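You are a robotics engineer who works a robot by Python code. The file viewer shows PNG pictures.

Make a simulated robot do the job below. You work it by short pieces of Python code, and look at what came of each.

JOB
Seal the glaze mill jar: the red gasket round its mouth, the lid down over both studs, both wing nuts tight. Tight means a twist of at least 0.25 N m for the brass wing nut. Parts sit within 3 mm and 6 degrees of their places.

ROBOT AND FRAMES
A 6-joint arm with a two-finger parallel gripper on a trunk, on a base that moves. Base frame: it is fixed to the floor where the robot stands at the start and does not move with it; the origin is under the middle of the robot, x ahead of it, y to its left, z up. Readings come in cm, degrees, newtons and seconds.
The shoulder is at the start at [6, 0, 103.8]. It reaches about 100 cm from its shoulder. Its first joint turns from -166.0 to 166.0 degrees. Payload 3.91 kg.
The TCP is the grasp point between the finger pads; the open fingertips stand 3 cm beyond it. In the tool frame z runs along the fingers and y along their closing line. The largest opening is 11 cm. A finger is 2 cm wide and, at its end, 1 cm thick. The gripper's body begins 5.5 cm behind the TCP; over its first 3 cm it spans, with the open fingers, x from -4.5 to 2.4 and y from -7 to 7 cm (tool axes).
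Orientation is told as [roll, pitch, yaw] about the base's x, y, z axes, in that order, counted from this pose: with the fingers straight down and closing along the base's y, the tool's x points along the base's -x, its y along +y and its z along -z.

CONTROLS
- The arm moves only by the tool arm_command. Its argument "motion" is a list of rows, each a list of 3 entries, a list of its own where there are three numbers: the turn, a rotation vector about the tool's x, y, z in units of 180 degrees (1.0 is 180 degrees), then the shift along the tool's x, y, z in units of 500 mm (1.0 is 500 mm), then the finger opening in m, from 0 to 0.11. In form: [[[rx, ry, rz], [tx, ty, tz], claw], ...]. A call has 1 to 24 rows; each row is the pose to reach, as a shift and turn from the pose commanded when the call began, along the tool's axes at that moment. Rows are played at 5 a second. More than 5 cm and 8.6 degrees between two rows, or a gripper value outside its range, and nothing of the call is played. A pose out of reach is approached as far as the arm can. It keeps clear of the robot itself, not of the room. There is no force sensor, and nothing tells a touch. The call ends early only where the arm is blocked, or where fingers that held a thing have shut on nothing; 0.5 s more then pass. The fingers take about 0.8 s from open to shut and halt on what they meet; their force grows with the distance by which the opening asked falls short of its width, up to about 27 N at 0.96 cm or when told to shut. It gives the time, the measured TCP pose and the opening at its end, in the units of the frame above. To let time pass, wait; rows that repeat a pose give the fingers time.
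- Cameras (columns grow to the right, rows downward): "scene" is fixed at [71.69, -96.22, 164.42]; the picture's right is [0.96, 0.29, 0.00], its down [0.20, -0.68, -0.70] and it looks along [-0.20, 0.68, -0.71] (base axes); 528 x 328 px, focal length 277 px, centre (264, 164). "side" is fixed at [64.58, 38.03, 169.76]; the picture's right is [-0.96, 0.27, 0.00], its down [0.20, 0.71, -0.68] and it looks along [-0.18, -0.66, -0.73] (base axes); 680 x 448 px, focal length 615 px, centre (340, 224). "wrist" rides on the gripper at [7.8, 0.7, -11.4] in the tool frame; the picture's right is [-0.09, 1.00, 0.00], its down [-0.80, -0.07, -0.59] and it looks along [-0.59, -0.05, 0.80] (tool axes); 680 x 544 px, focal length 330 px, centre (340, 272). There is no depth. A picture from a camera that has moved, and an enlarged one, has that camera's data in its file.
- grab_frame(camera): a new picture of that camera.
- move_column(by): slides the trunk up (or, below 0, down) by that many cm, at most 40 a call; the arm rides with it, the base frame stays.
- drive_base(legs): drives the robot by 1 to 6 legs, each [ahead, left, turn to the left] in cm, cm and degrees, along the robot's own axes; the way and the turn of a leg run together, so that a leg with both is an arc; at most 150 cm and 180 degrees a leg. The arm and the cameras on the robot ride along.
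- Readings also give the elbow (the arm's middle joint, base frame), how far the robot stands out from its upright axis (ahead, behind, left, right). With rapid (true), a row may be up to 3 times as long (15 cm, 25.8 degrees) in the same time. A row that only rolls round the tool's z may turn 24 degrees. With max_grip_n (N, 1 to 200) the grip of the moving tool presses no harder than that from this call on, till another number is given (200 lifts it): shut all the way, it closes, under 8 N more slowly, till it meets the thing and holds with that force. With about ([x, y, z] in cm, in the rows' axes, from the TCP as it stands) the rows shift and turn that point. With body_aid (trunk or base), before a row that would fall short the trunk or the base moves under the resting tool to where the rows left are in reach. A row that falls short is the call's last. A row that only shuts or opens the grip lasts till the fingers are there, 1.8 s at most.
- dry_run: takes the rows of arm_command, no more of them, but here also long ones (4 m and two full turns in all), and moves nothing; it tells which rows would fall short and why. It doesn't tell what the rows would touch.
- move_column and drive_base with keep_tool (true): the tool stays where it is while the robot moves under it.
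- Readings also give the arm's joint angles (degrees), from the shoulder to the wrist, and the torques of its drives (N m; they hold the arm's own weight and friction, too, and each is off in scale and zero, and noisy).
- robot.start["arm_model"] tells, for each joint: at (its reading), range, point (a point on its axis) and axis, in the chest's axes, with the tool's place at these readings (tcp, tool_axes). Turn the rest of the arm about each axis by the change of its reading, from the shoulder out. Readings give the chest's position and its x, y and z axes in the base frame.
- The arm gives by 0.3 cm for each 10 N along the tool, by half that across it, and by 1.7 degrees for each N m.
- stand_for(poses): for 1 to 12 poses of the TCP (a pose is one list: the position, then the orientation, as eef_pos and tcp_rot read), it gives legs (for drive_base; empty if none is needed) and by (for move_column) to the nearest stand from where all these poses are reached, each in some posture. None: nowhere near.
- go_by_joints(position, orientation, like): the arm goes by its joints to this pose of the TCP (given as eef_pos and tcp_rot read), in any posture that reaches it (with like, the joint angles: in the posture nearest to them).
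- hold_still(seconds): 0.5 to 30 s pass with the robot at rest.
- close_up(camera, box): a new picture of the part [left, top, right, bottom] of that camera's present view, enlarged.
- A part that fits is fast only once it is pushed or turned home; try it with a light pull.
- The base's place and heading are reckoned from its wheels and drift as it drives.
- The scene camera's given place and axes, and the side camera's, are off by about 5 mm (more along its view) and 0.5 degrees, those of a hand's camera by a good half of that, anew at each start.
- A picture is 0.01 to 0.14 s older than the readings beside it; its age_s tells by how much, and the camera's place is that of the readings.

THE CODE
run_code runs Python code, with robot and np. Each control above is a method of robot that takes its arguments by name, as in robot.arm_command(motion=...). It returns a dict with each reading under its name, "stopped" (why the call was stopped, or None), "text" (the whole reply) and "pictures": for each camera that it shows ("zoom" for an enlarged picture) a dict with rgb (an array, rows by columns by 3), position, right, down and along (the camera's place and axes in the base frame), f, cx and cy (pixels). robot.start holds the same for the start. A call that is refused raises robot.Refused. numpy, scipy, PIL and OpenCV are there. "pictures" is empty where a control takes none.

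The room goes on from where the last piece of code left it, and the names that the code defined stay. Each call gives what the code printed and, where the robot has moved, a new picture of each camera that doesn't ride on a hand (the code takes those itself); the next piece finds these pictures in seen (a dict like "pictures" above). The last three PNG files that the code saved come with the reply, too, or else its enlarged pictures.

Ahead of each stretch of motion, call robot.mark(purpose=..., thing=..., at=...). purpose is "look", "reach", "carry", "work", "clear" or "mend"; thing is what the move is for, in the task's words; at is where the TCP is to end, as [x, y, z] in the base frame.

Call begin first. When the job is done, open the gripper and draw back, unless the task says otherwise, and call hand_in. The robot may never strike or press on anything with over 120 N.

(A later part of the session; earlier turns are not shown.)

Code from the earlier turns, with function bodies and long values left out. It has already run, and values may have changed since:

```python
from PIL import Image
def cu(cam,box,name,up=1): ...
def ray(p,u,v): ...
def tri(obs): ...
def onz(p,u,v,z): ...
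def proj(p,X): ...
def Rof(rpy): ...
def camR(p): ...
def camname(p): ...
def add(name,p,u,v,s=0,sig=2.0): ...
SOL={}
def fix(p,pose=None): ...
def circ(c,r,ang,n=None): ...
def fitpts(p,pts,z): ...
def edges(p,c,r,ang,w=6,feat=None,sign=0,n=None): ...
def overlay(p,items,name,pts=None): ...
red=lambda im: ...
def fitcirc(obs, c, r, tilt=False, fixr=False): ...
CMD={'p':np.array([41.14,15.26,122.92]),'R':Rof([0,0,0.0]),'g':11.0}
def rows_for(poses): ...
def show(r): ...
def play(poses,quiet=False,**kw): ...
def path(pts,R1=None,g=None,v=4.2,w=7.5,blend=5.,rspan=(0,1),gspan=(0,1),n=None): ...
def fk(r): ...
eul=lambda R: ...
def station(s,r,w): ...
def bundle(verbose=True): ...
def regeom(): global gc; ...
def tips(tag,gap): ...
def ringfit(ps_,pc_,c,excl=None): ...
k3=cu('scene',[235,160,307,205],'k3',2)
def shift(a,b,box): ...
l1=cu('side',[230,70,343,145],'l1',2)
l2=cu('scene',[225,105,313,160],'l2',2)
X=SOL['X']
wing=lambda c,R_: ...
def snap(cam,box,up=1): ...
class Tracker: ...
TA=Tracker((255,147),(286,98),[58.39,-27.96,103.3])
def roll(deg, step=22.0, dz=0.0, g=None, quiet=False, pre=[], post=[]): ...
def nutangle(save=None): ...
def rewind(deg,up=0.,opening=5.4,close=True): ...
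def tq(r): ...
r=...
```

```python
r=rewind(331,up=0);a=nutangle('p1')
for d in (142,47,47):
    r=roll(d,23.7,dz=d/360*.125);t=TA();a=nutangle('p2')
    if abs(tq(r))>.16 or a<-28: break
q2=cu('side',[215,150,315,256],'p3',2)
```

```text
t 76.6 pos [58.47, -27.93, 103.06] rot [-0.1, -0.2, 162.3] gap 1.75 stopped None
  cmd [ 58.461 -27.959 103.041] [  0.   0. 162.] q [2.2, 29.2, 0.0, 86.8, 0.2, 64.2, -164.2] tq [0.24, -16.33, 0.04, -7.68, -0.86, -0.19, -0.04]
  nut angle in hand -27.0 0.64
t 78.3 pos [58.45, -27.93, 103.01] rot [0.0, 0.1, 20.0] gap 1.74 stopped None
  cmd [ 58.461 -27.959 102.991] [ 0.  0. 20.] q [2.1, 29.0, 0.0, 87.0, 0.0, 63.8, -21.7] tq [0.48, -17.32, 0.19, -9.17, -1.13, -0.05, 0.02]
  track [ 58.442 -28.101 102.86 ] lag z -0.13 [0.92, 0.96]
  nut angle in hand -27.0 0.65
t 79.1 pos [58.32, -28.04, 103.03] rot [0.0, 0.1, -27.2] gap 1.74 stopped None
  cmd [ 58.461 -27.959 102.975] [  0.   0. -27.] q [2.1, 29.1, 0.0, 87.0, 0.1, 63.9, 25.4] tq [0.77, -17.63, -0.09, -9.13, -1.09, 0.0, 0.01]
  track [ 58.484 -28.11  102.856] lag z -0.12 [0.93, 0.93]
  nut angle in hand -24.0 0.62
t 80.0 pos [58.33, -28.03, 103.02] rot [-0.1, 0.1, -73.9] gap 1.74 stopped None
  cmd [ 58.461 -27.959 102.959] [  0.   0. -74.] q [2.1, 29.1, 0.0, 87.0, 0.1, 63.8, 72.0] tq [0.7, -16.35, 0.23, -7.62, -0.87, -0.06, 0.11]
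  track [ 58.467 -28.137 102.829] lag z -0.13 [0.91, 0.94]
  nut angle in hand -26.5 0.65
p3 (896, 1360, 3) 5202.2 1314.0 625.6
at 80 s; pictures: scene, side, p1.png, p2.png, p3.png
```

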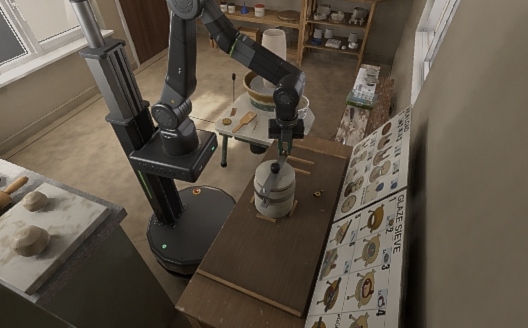

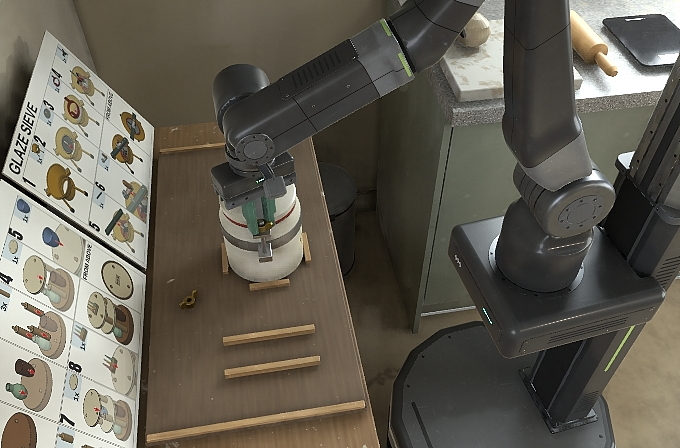

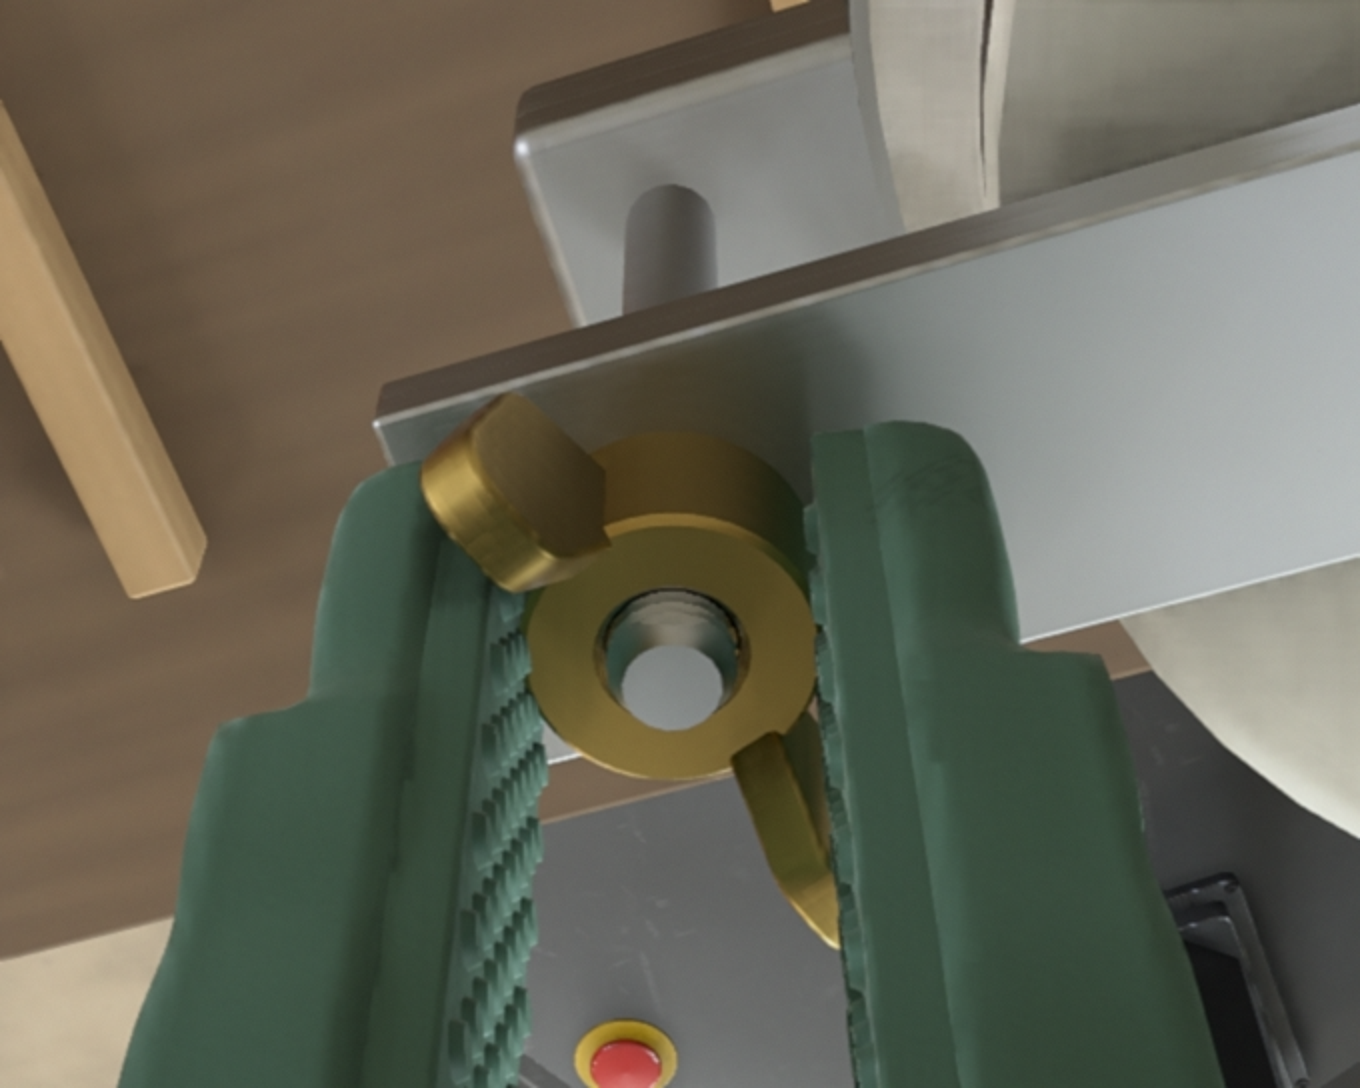

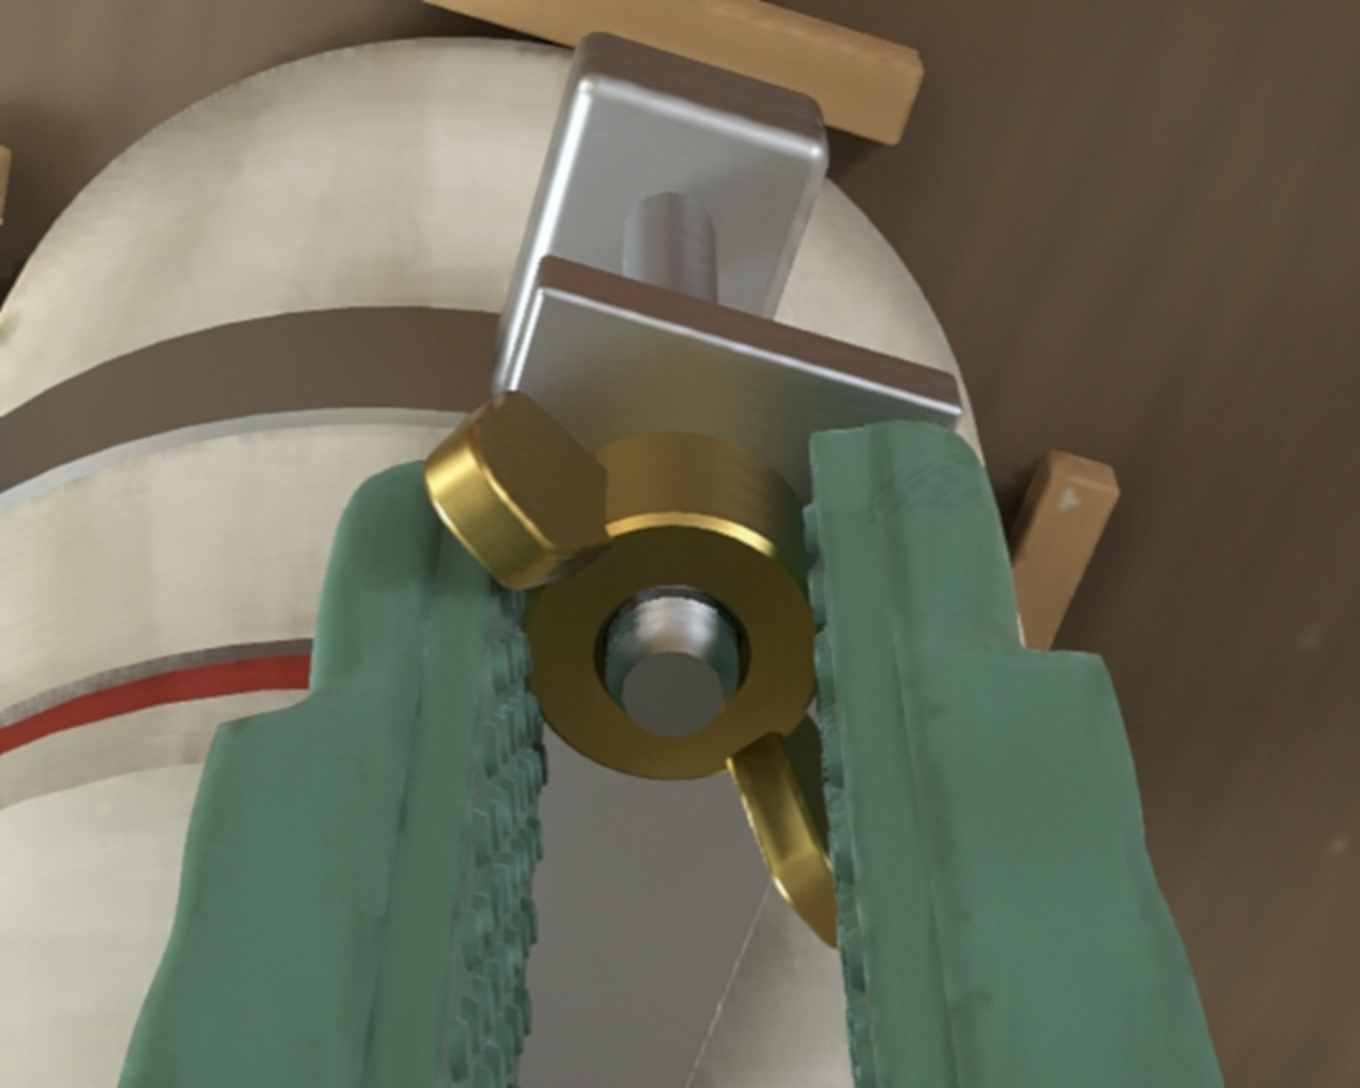

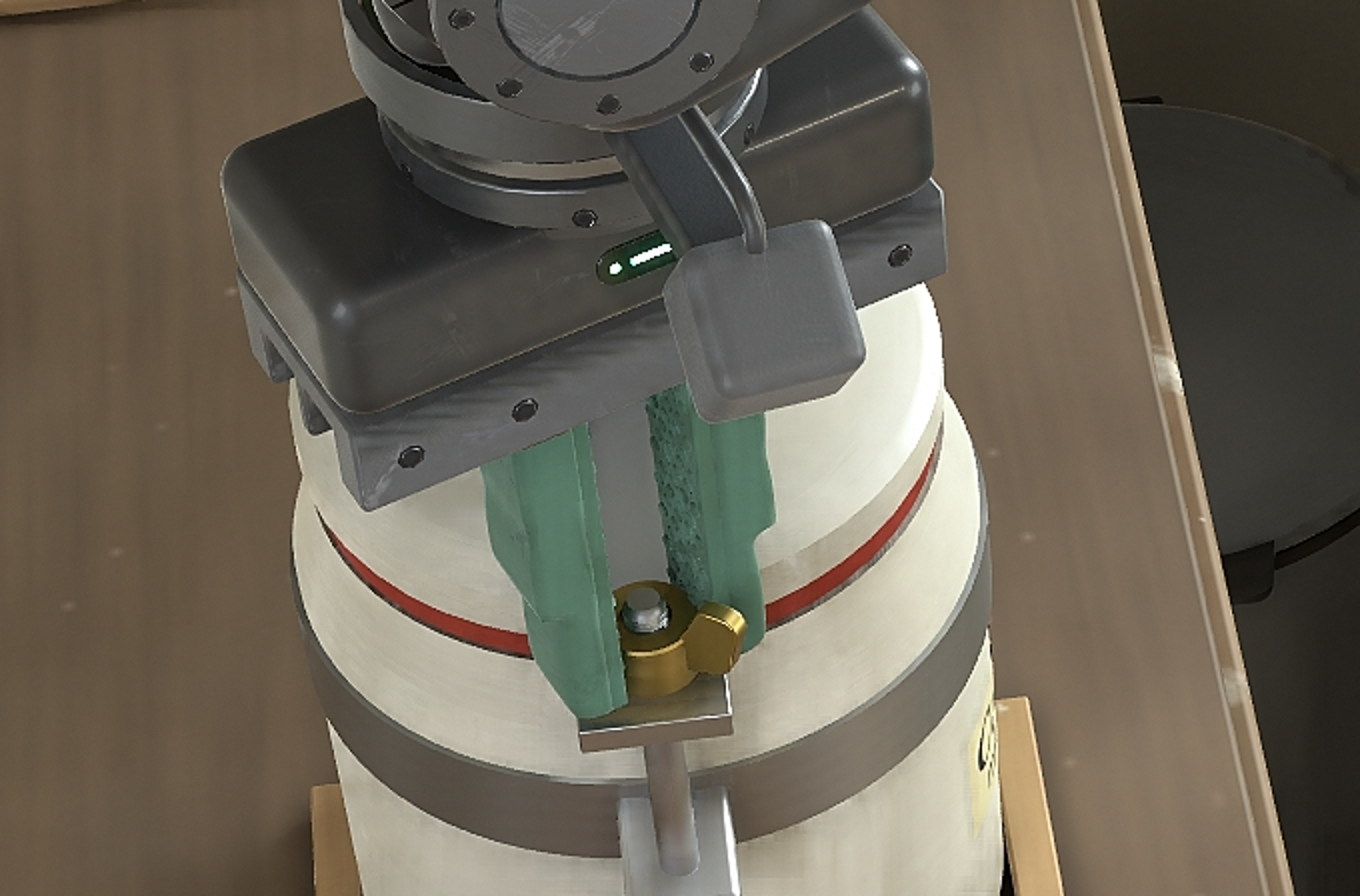

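```python
def farend():
    p=snap('scene',[235,160,307,205],2);print('  far end',shift(k3,p,(335,470,490,560)),'jar',shift(k3,p,(470,560,530,625)));return p
farend()
for d in (22,22,22,22):
    r=roll(d,23.7);a=nutangle('p2');p=farend()
    if abs(tq(r))>.2 or a<-31: break
Image.fromarray(p['rgb']).save('p1.png')
q2=cu('side',[222,192,302,245],'p3',2)
```

```text
far end (-0.37, -0.78, 0.977) jar (-0.02, -0.04, 0.996)
t 80.5 pos [58.33, -28.03, 103.01] rot [0.0, 0.1, -95.9] gap 1.74 stopped None
  cmd [ 58.461 -27.959 102.959] [  0.   0. -96.] q [2.1, 29.1, 0.0, 87.0, 0.1, 63.8, 94.0] tq [0.52, -16.6, 0.17, -7.51, -0.89, -0.04, -0.01]
  nut angle in hand -26.5 0.65
  far end (-0.42, -1.83, 0.94) jar (0.11, -0.73, 0.977)
t 81.1 pos [58.33, -28.03, 103.0] rot [0.0, 0.2, -117.9] gap 1.74 stopped None
  cmd [ 58.461 -27.959 102.959] [   0.    0. -118.] q [2.1, 29.1, 0.0, 87.1, 0.1, 63.7, 116.0] tq [0.31, -16.71, 0.13, -7.5, -0.92, 0.05, 0.08]
  nut angle in hand -26.5 0.64
  far end (-1.41, -2.8, 0.879) jar (0.08, -0.72, 0.977)
t 81.7 pos [58.33, -28.04, 102.99] rot [0.1, 0.0, -139.8] gap 1.74 stopped None
  cmd [ 58.461 -27.959 102.959] [   0.    0. -140.] q [2.1, 29.1, 0.0, 87.1, 0.1, 63.7, 137.9] tq [0.4, -17.51, 0.26, -8.52, -1.14, -0.01, 0.08]
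  nut angle in hand -27.0 0.63
  far end (1.27, 0.86, 0.85) jar (0.04, -0.75, 0.975)
t 82.4 pos [58.33, -28.04, 102.99] rot [0.0, 0.1, -162.1] gap 1.74 stopped None
  cmd [ 58.461 -27.959 102.959] [   0.    0. -162.] q [2.1, 29.1, 0.0, 87.1, 0.0, 63.7, 160.3] tq [0.6, -17.46, 0.26, -8.62, -1.14, -0.06, 0.1]
  nut angle in hand -27.0 0.64
  far end (0.89, 0.67, 0.815) jar (0.02, -0.67, 0.979)
p3 (896, 1360, 3) 10404.4 1998.6 541.0
at 82 s; pictures: scene, side, p2.png, p1.png, p3.png
```

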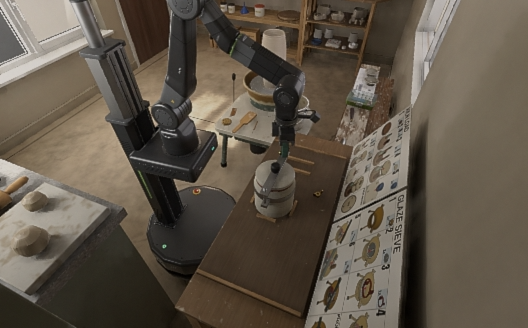

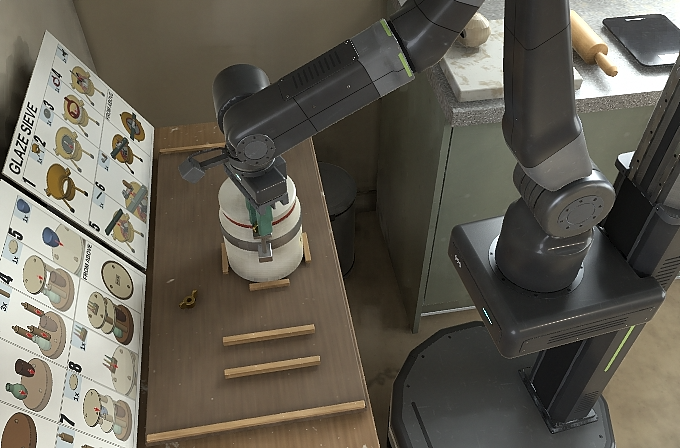

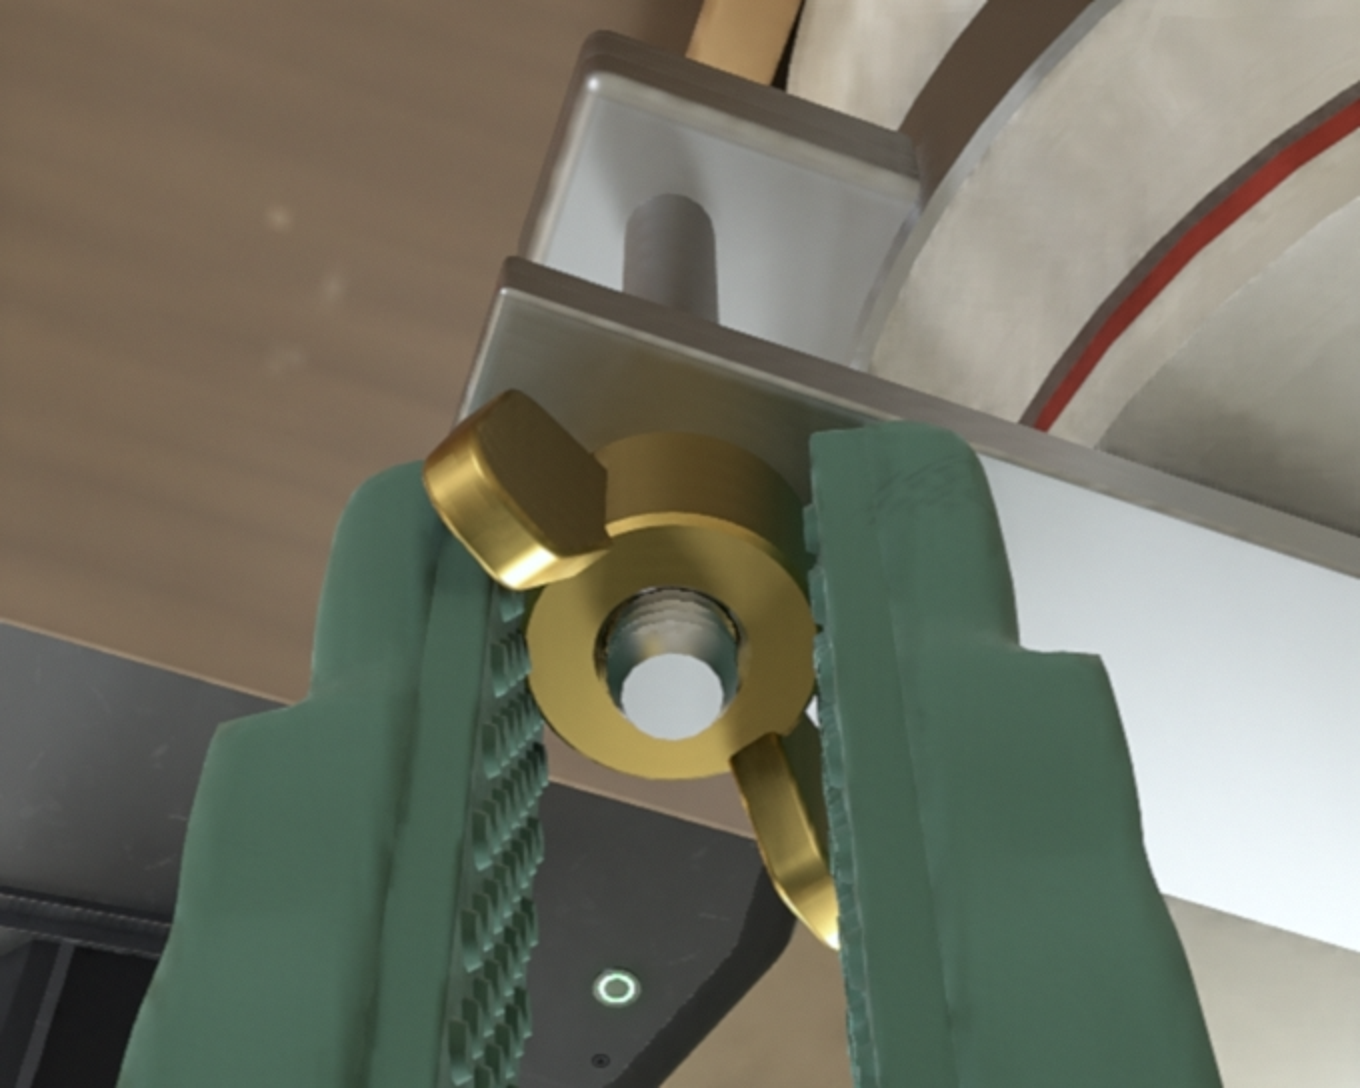

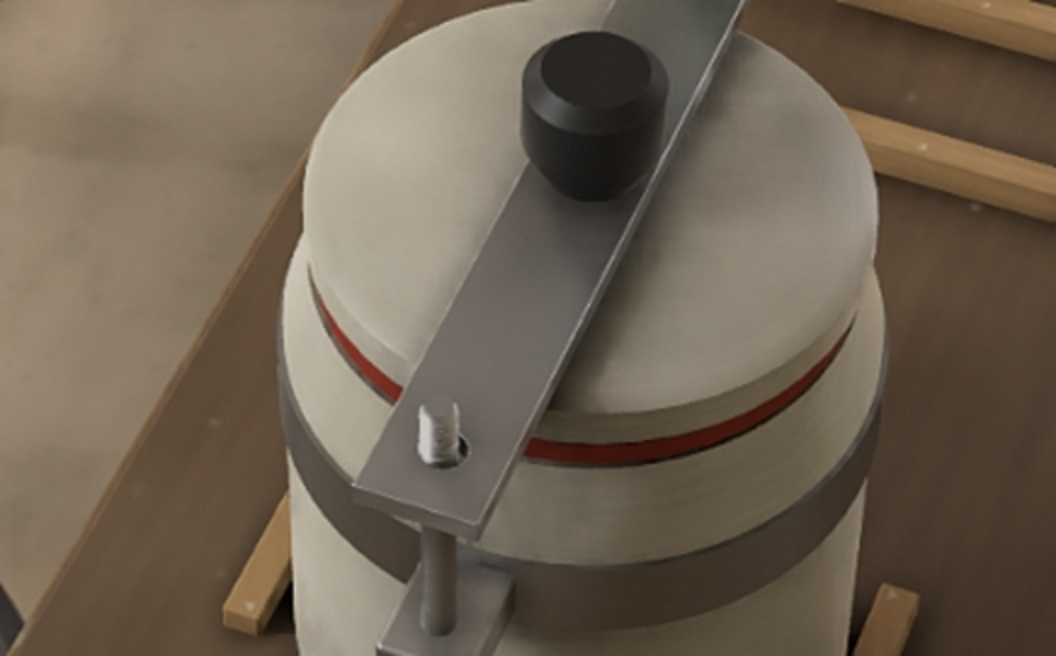

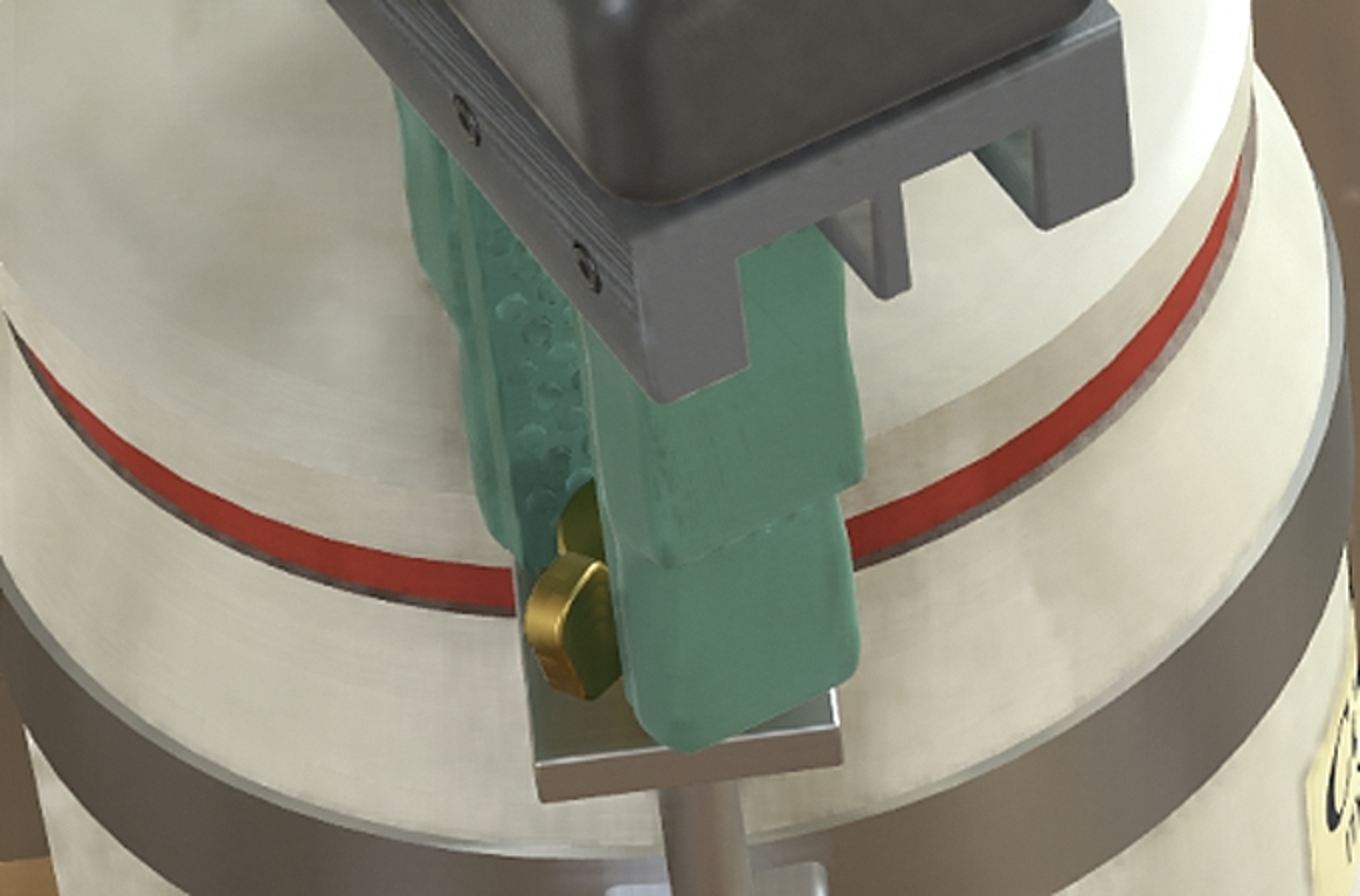

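```python
def crop(p,box,name,s=5):
    im=Image.fromarray(p['rgb']).crop(box);return im.resize((im.width*s,im.height*s),Image.BICUBIC)
def farend(save=None):
    p=snap('scene',[235,160,307,205],2);print('  far corner L',shift(k3,p,(338,480,372,512)),'R',shift(k3,p,(452,518,486,554)),'disc',shift(k3,p,(560,405,700,452)),'jar',shift(k3,p,(470,560,530,625)))
    if save: Image.fromarray(p['rgb']).save(save+'.png')
    return p
farend()
robot.mark(purpose='mend',thing='brass wing nut',at=[float(a) for a in CMD['p']])
r=roll(-94,23.7,dz=-.03);p=farend('p1')
q2=cu('side',[222,192,302,245],'p3',2)
```

```text
far corner L (3.71, -8.72, 0.742) R (6.8, -9.87, 0.721) disc (3.04, -7.0, 0.986) jar (0.05, -0.7, 0.98)
t 83.6 pos [58.34, -28.05, 103.02] rot [0.0, 0.1, -67.9] gap 1.69 stopped None
  cmd [ 58.461 -27.959 102.989] [  0.   0. -68.] q [2.1, 29.2, 0.0, 86.9, 0.1, 63.9, 66.0] tq [0.4, -16.52, 0.18, -7.64, -0.94, -0.15, -0.06]
  far corner L (5.37, 0.76, 0.952) R (5.3, -0.02, 0.839) disc (-0.26, -0.19, 0.996) jar (0.07, -0.75, 0.974)
p3 (896, 1360, 3) 10404.4 1998.6 541.0
at 84 s; pictures: scene, side, p1.png, p3.png
```

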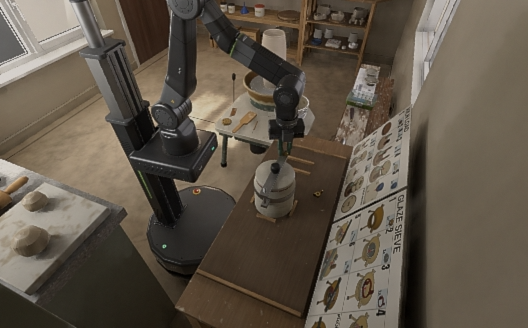

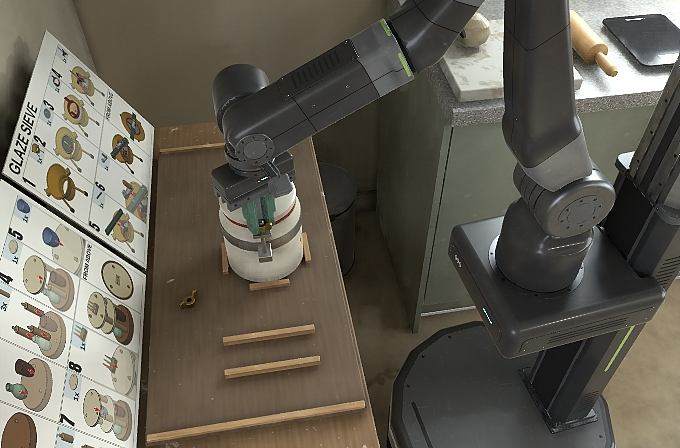

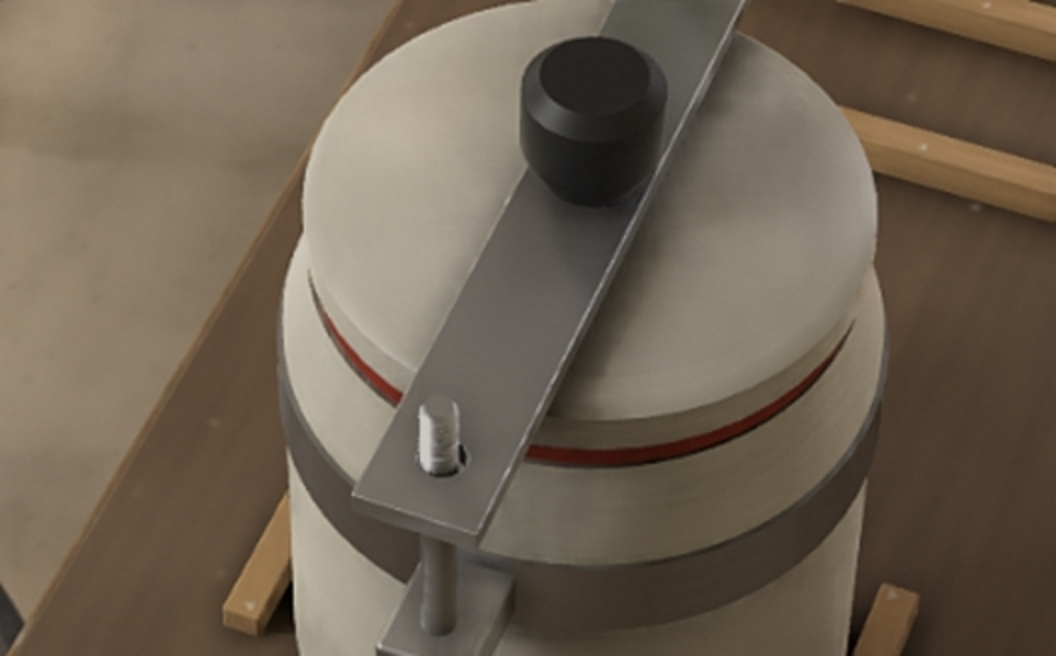

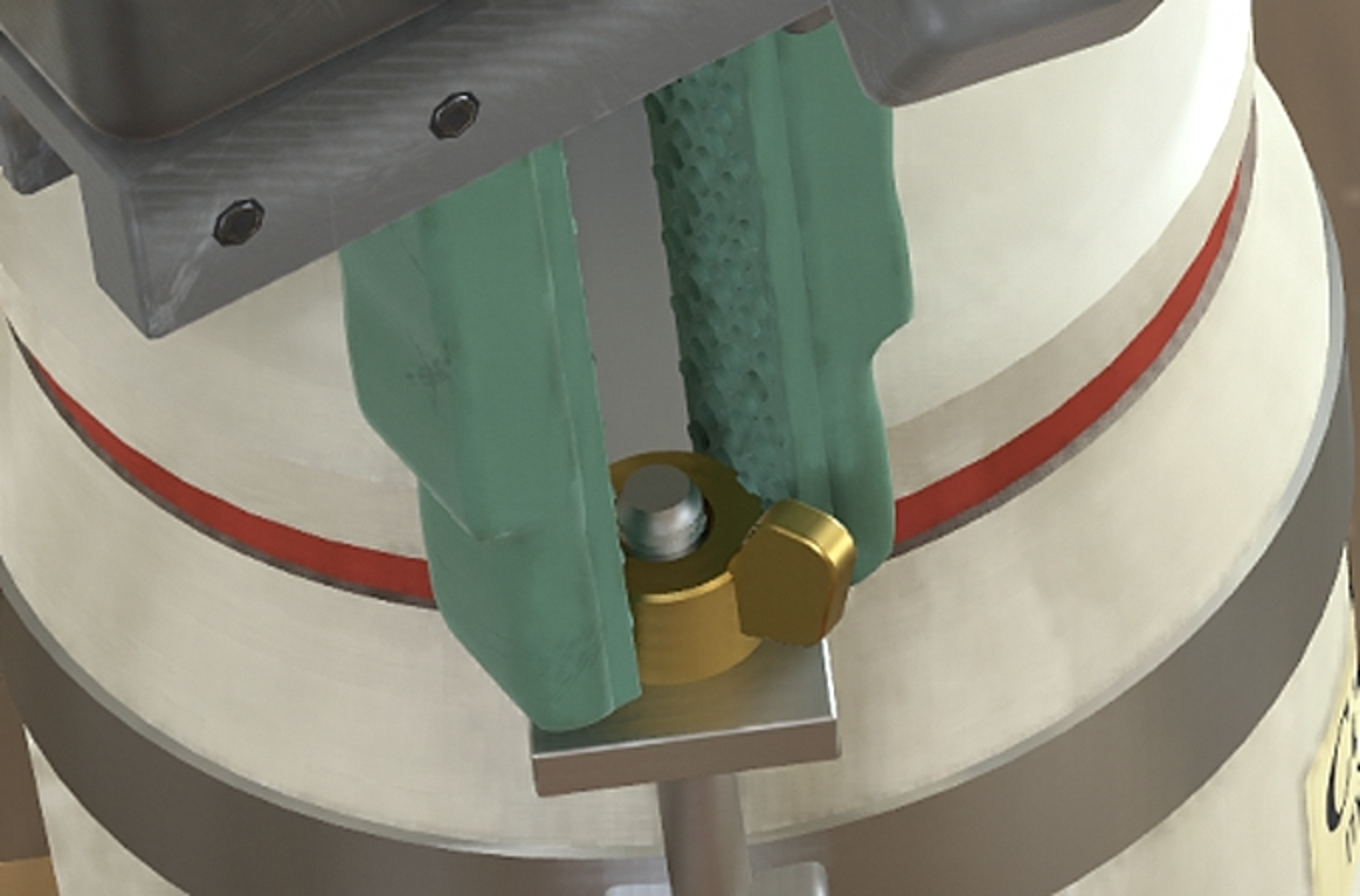

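```python
aA=nutangle();yawA_left=eul(CMD['R'])[2];cmdA=CMD['p'].copy();print(yawA_left,cmdA)
oc,Rc=SOL['C']['wrist']
g_=np.linspace(-1,1,7)
cube=np.array([oc+Rc@np.array([1.3*a,1.3*b,-1.5+1.3*c]) for a in g_ for b in g_ for c in g_ if (abs(a)==1)+0+(abs(b)==1)+(abs(c)==1)>=2])
pS,RS=SOL['S'][12]
overlay(fix(l1),[pS+cube@RS.T],'o1');overlay(fix(l2),[pS+cube@RS.T],'o2')
n1=X['nut1'].copy()
for yw in (39.7,62.2,66):
    W=np.array([n1[0],n1[1],86.4])+cube@Rof([0,0,yw]).T
    print(yw,np.hypot(W[:,0]-57.6,W[:,1]+36.73).min(),W[:,2].min())
u4=cu('side',[150,275,230,328],'a4b',1)
```

```text
nut angle in hand -21.0 0.77
-67.99999999999997 [ 58.461 -27.959 102.989]
39.7 5.8980390674454615 96.92721759900665
62.2 7.880166851445975 96.92721759900665
66 8.473914413030464 96.92721759900665
a4b (448, 680, 3) 5202.2 1607.9 -431.1
at 84 s; pictures: o1.png, o2.png, a4b.png
```

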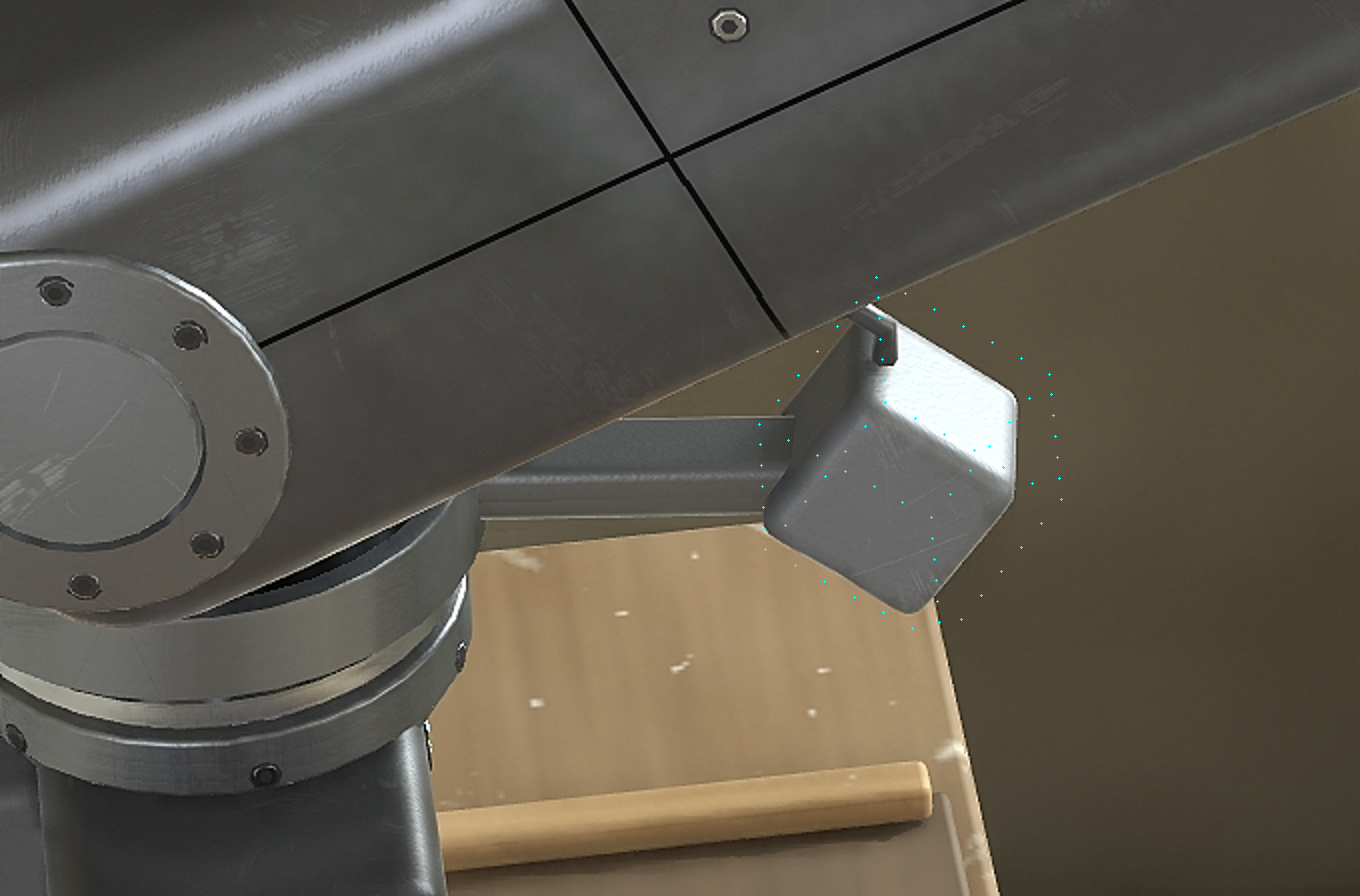

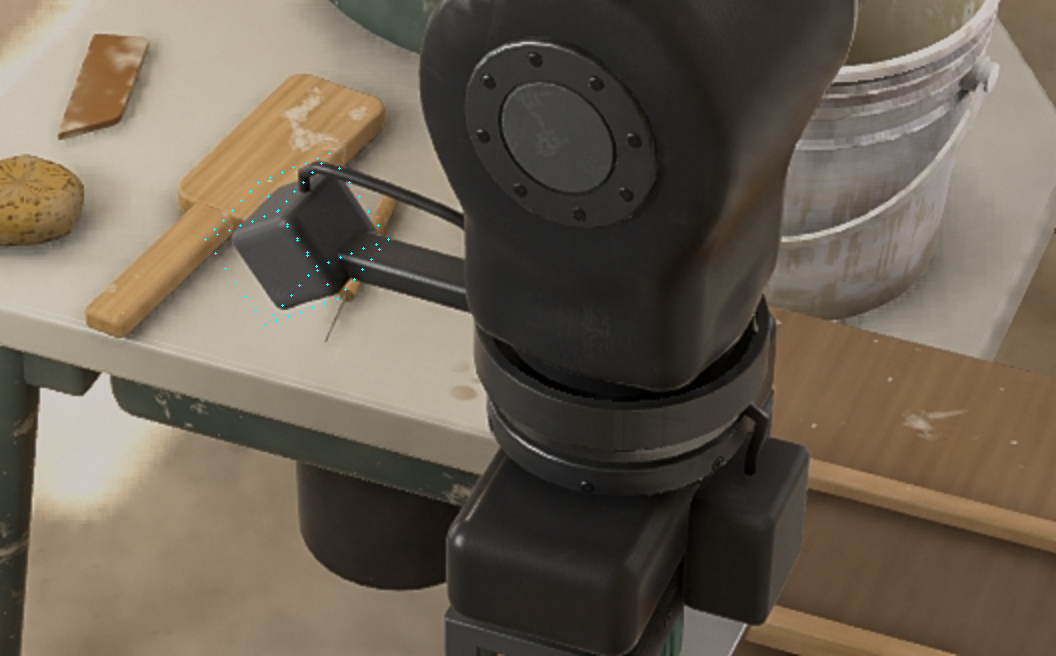

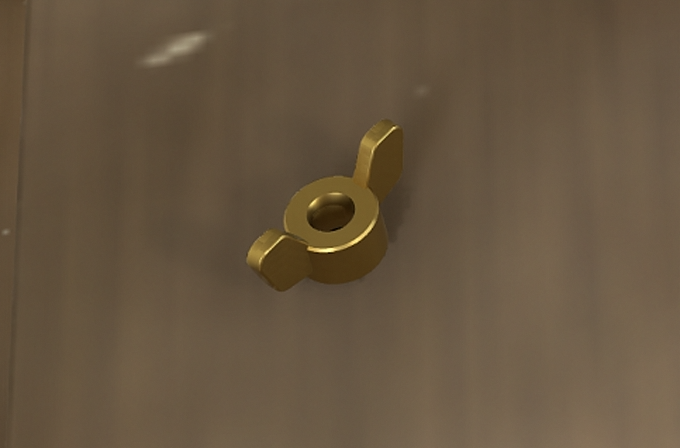

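```python
p0=CMD['p'].copy()
robot.mark(purpose='clear',thing='brass wing nut',at=[float(p0[0]),float(p0[1]),107.])
play([(p0,CMD['R'],4.2)])
RN=Rof([0,0,63.]);npos=np.array([n1[0]-.02,n1[1],86.53])
robot.mark(purpose='reach',thing='second brass wing nut',at=[float(a) for a in npos])
ps=path([[p0[0],p0[1],107.5],[npos[0],npos[1],107.5],npos+[0,0,2.9]],RN,4.2,blend=5,v=4,w=8.4,rspan=(.085,.86))
print(len(ps))
for p,R_,_ in ps:
    W=p+cube@R_.T;print(p,eul(R_)[2].round(1),np.hypot(W[:,0]-57.6,W[:,1]+36.73).min().round(1),W[:,2].min().round(1))
assert len(ps)<=24
r20=play(ps)
m1=cu('wrist',[250,140,430,284],'m1',2)
m2=cu('side',[140,245,240,325],'m2',2)
m3=cu('scene',[292,172,348,207],'m3',2)
```

```text
t 84.3 pos [58.43, -28.17, 102.81] rot [-0.1, 0.1, -67.9] gap 4.18 stopped None
  cmd [ 58.461 -27.959 102.989] [  0.   0. -68.] q [2.2, 29.2, 0.0, 87.0, 0.1, 63.9, 65.9] tq [-0.33, -16.99, 0.29, -8.42, -0.76, 0.07, 0.02]
23
[ 58.461 -27.959 103.517] -68.0 15.2 114.0
[ 58.461 -27.959 104.574] -68.0 15.2 115.1
[ 58.697 -27.978 106.117] -66.3 15.1 116.6
[ 59.952 -28.079 107.032] -58.2 14.4 117.6
[ 61.488 -28.203 107.389] -50.2 13.5 117.9
[ 63.064 -28.33  107.494] -42.1 12.6 118.0
[ 64.644 -28.457 107.5  ] -34.1 11.6 118.0
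[ 66.224 -28.584 107.5  ] -26.0 10.8 118.0
[ 67.804 -28.711 107.479] -18.0 10.1 118.0
[ 69.354 -28.836 107.199] -9.9 9.3 117.7
[ 70.736 -28.947 106.455] -1.9 8.1 117.0
[ 71.689 -29.024 105.208] 6.2 7.1 115.7
[ 72.132 -29.059 103.694] 14.2 6.4 114.2
[ 72.218 -29.066 102.113] 22.3 5.9 112.6
[ 72.218 -29.066 100.528] 30.3 5.9 111.1
[ 72.218 -29.066  98.942] 38.4 5.9 109.5
[ 72.218 -29.066  97.357] 46.4 6.1 107.9
[ 72.218 -29.066  95.772] 54.5 6.8 106.3
[ 72.218 -29.066  94.186] 62.5 7.9 104.7
[ 72.218 -29.066  92.601] 63.0 8.0 103.1
[ 72.218 -29.066  91.015] 63.0 8.0 101.5
[ 72.218 -29.066  89.958] 63.0 8.0 100.5
[ 72.218 -29.066  89.43 ] 63.0 8.0 100.0
t 89.2 pos [72.13, -29.09, 89.36] rot [0.2, -0.1, 63.2] gap 4.18 stopped None
  cmd [ 72.218 -29.066  89.43 ] [ 0.  0. 63.] q [2.8, 54.6, 0.0, 66.3, 0.0, 59.1, -65.7] tq [-0.5, -26.45, 0.15, -7.92, -0.75, -0.05, 0.06]
m1 (1088, 1360, 3) 2489.6 680.0 997.4
m2 (896, 1360, 3) 6892.8 2360.0 -235.2
m3 (656, 1056, 3) 5192.8 -521.6 -150.0
at 89 s; pictures: scene, side, m1.png, m2.png, m3.png
```

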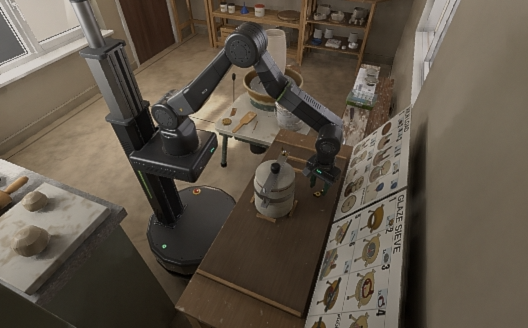

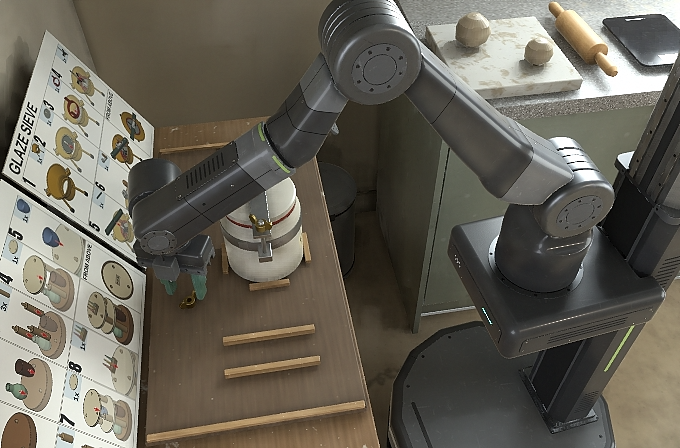

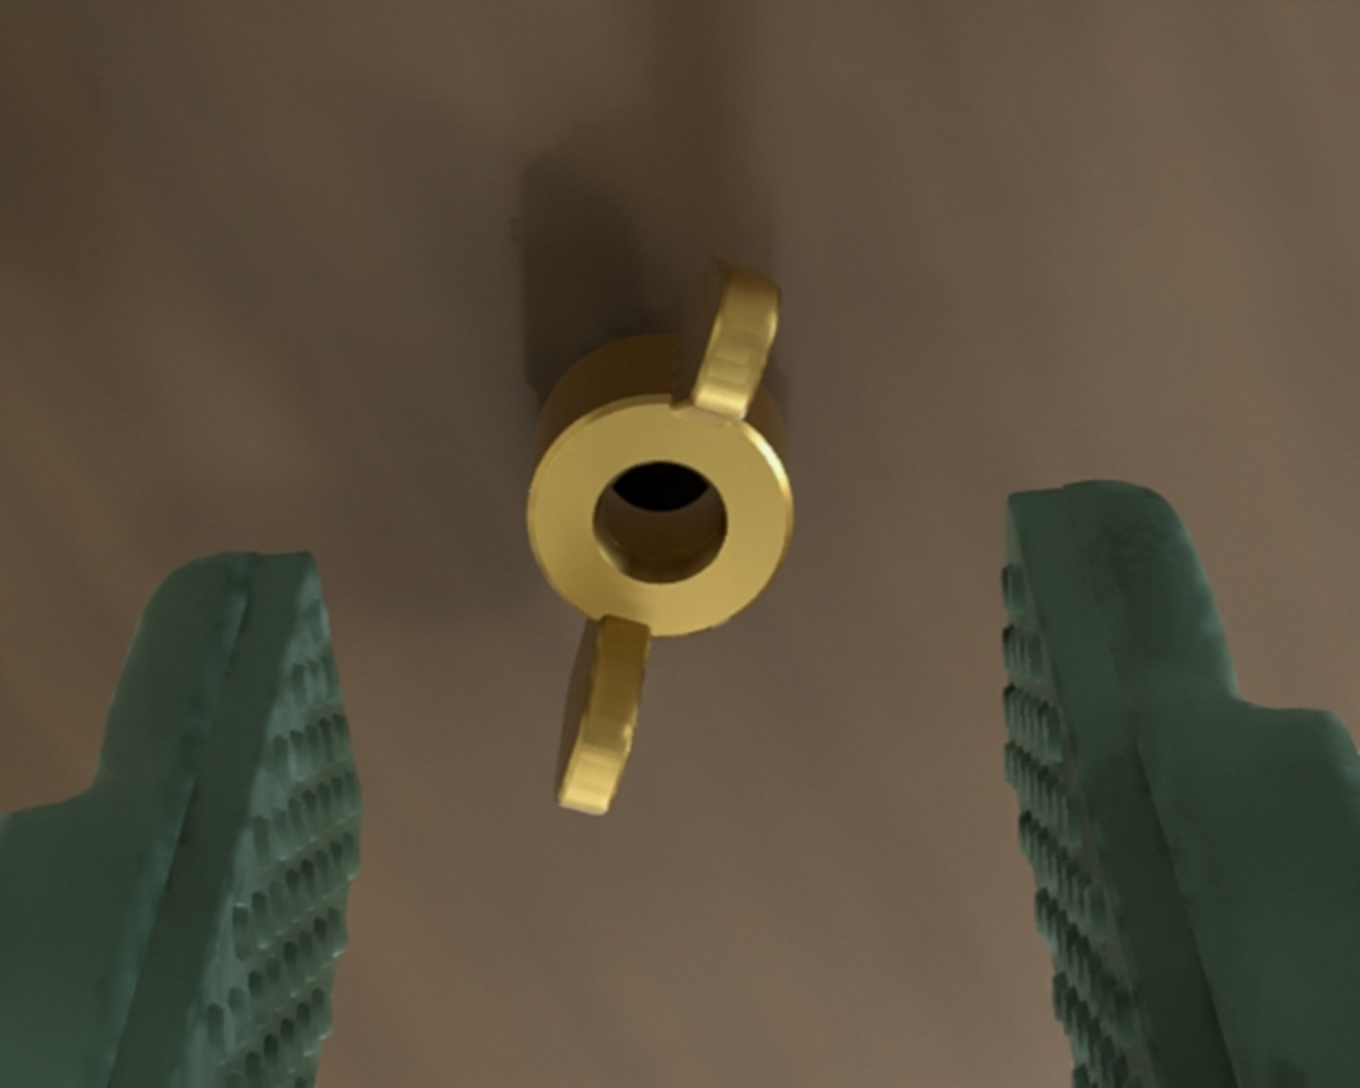

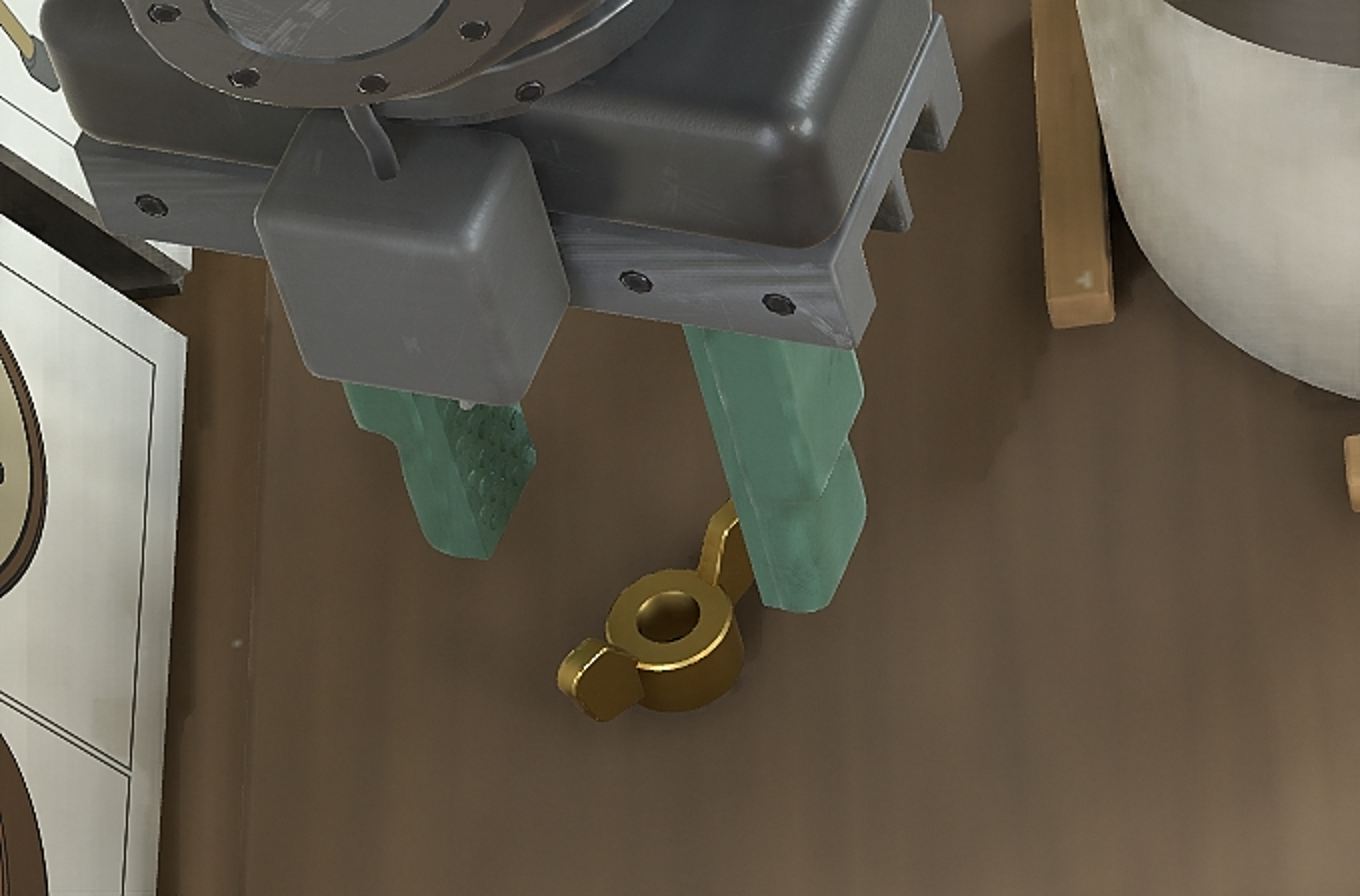

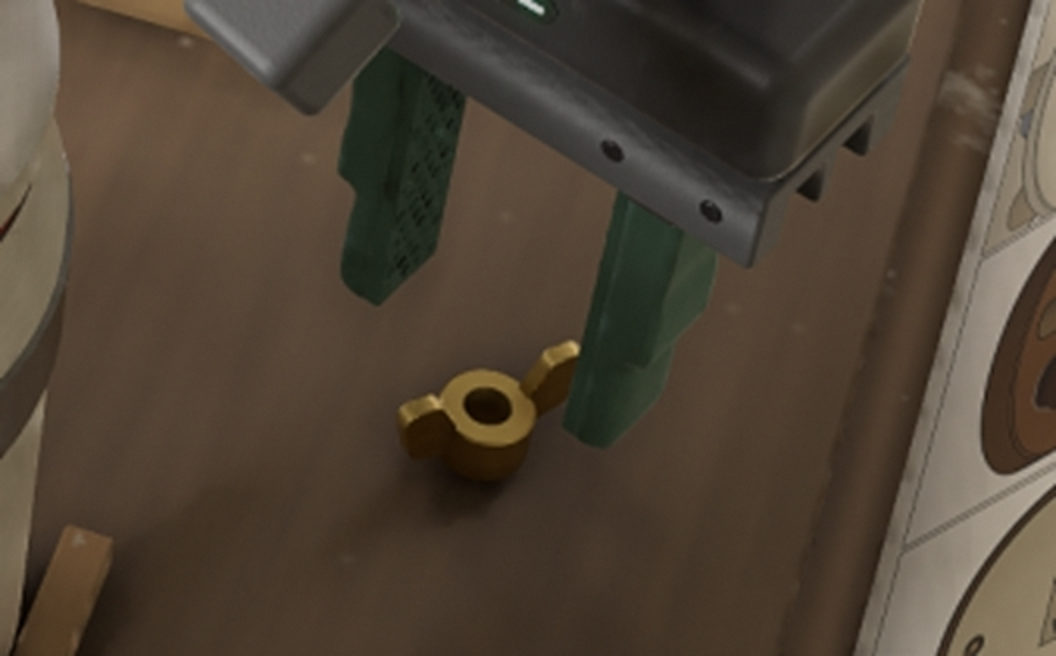

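```python
station(20,r20,m1);tips('s',4.18)
add('nut1',m1,660.5,522,20);add('s+-',m1,311,552,20,3);add('s++',m1,1008,494,20,3)
add('s--',m2,488,559,20,3);add('s+-',m2,537,457,20,3);add('s-+',m2,762,604,20,3);add('nut1',m2,668,616)
add('s++',m3,379,306,20);add('s+-',m3,563,428,20);add('s-+',m3,434,254,20);add('nut1',m3,487,405)
bundle(False);X=SOL['X'];pS,RS=SOL['S'][20]
e=RS.T@(X['nut1']-pS);print(pS,eul(RS),e)
assert np.hypot(e[0],e[1])<.3 and 4.7<e[2]<5.2
npos=CMD['p']+CMD['R']@np.array([e[0],e[1]*.8,e[2]-2.03])
r21=play(path([npos],g=3.4,v=1.1)+[(npos,RN,3.4),(npos,RN,0.)])
a=nutangle('o1')
o2=cu('side',[140,245,240,325],'o2',2)
o3=cu('scene',[235,160,307,205],'o3',2)
```

```text
read [ 72.13 -29.09  89.36] [ 0.2 -0.1 63.2]
fk [ 72.252 -29.28   89.403] [ 0.099  0.016 63.184]
cam [ 72.112 -29.026  89.476] [ 0.211  0.014 63.101]
[ 72.166 -29.117  89.472] [ 0.174 -0.032 63.165] [-0.043 -0.077  5.107]
t 91.0 pos [72.2, -29.1, 86.3] rot [0.3, 0.1, 63.2] gap 1.72 stopped None
  cmd [ 72.293 -29.056  86.353] [ 0.  0. 63.] q [2.8, 57.4, 0.0, 66.5, 0.0, 56.3, -65.7] tq [-0.28, -26.22, 0.11, -7.29, -0.81, -0.04, -0.03]
  nut angle in hand 20.5 0.76
o2 (896, 1360, 3) 6892.8 2360.0 -235.2
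o3 (656, 1056, 3) 4038.8 426.0 58.4
at 91 s; pictures: scene, side, o1.png, o2.png, o3.png
```

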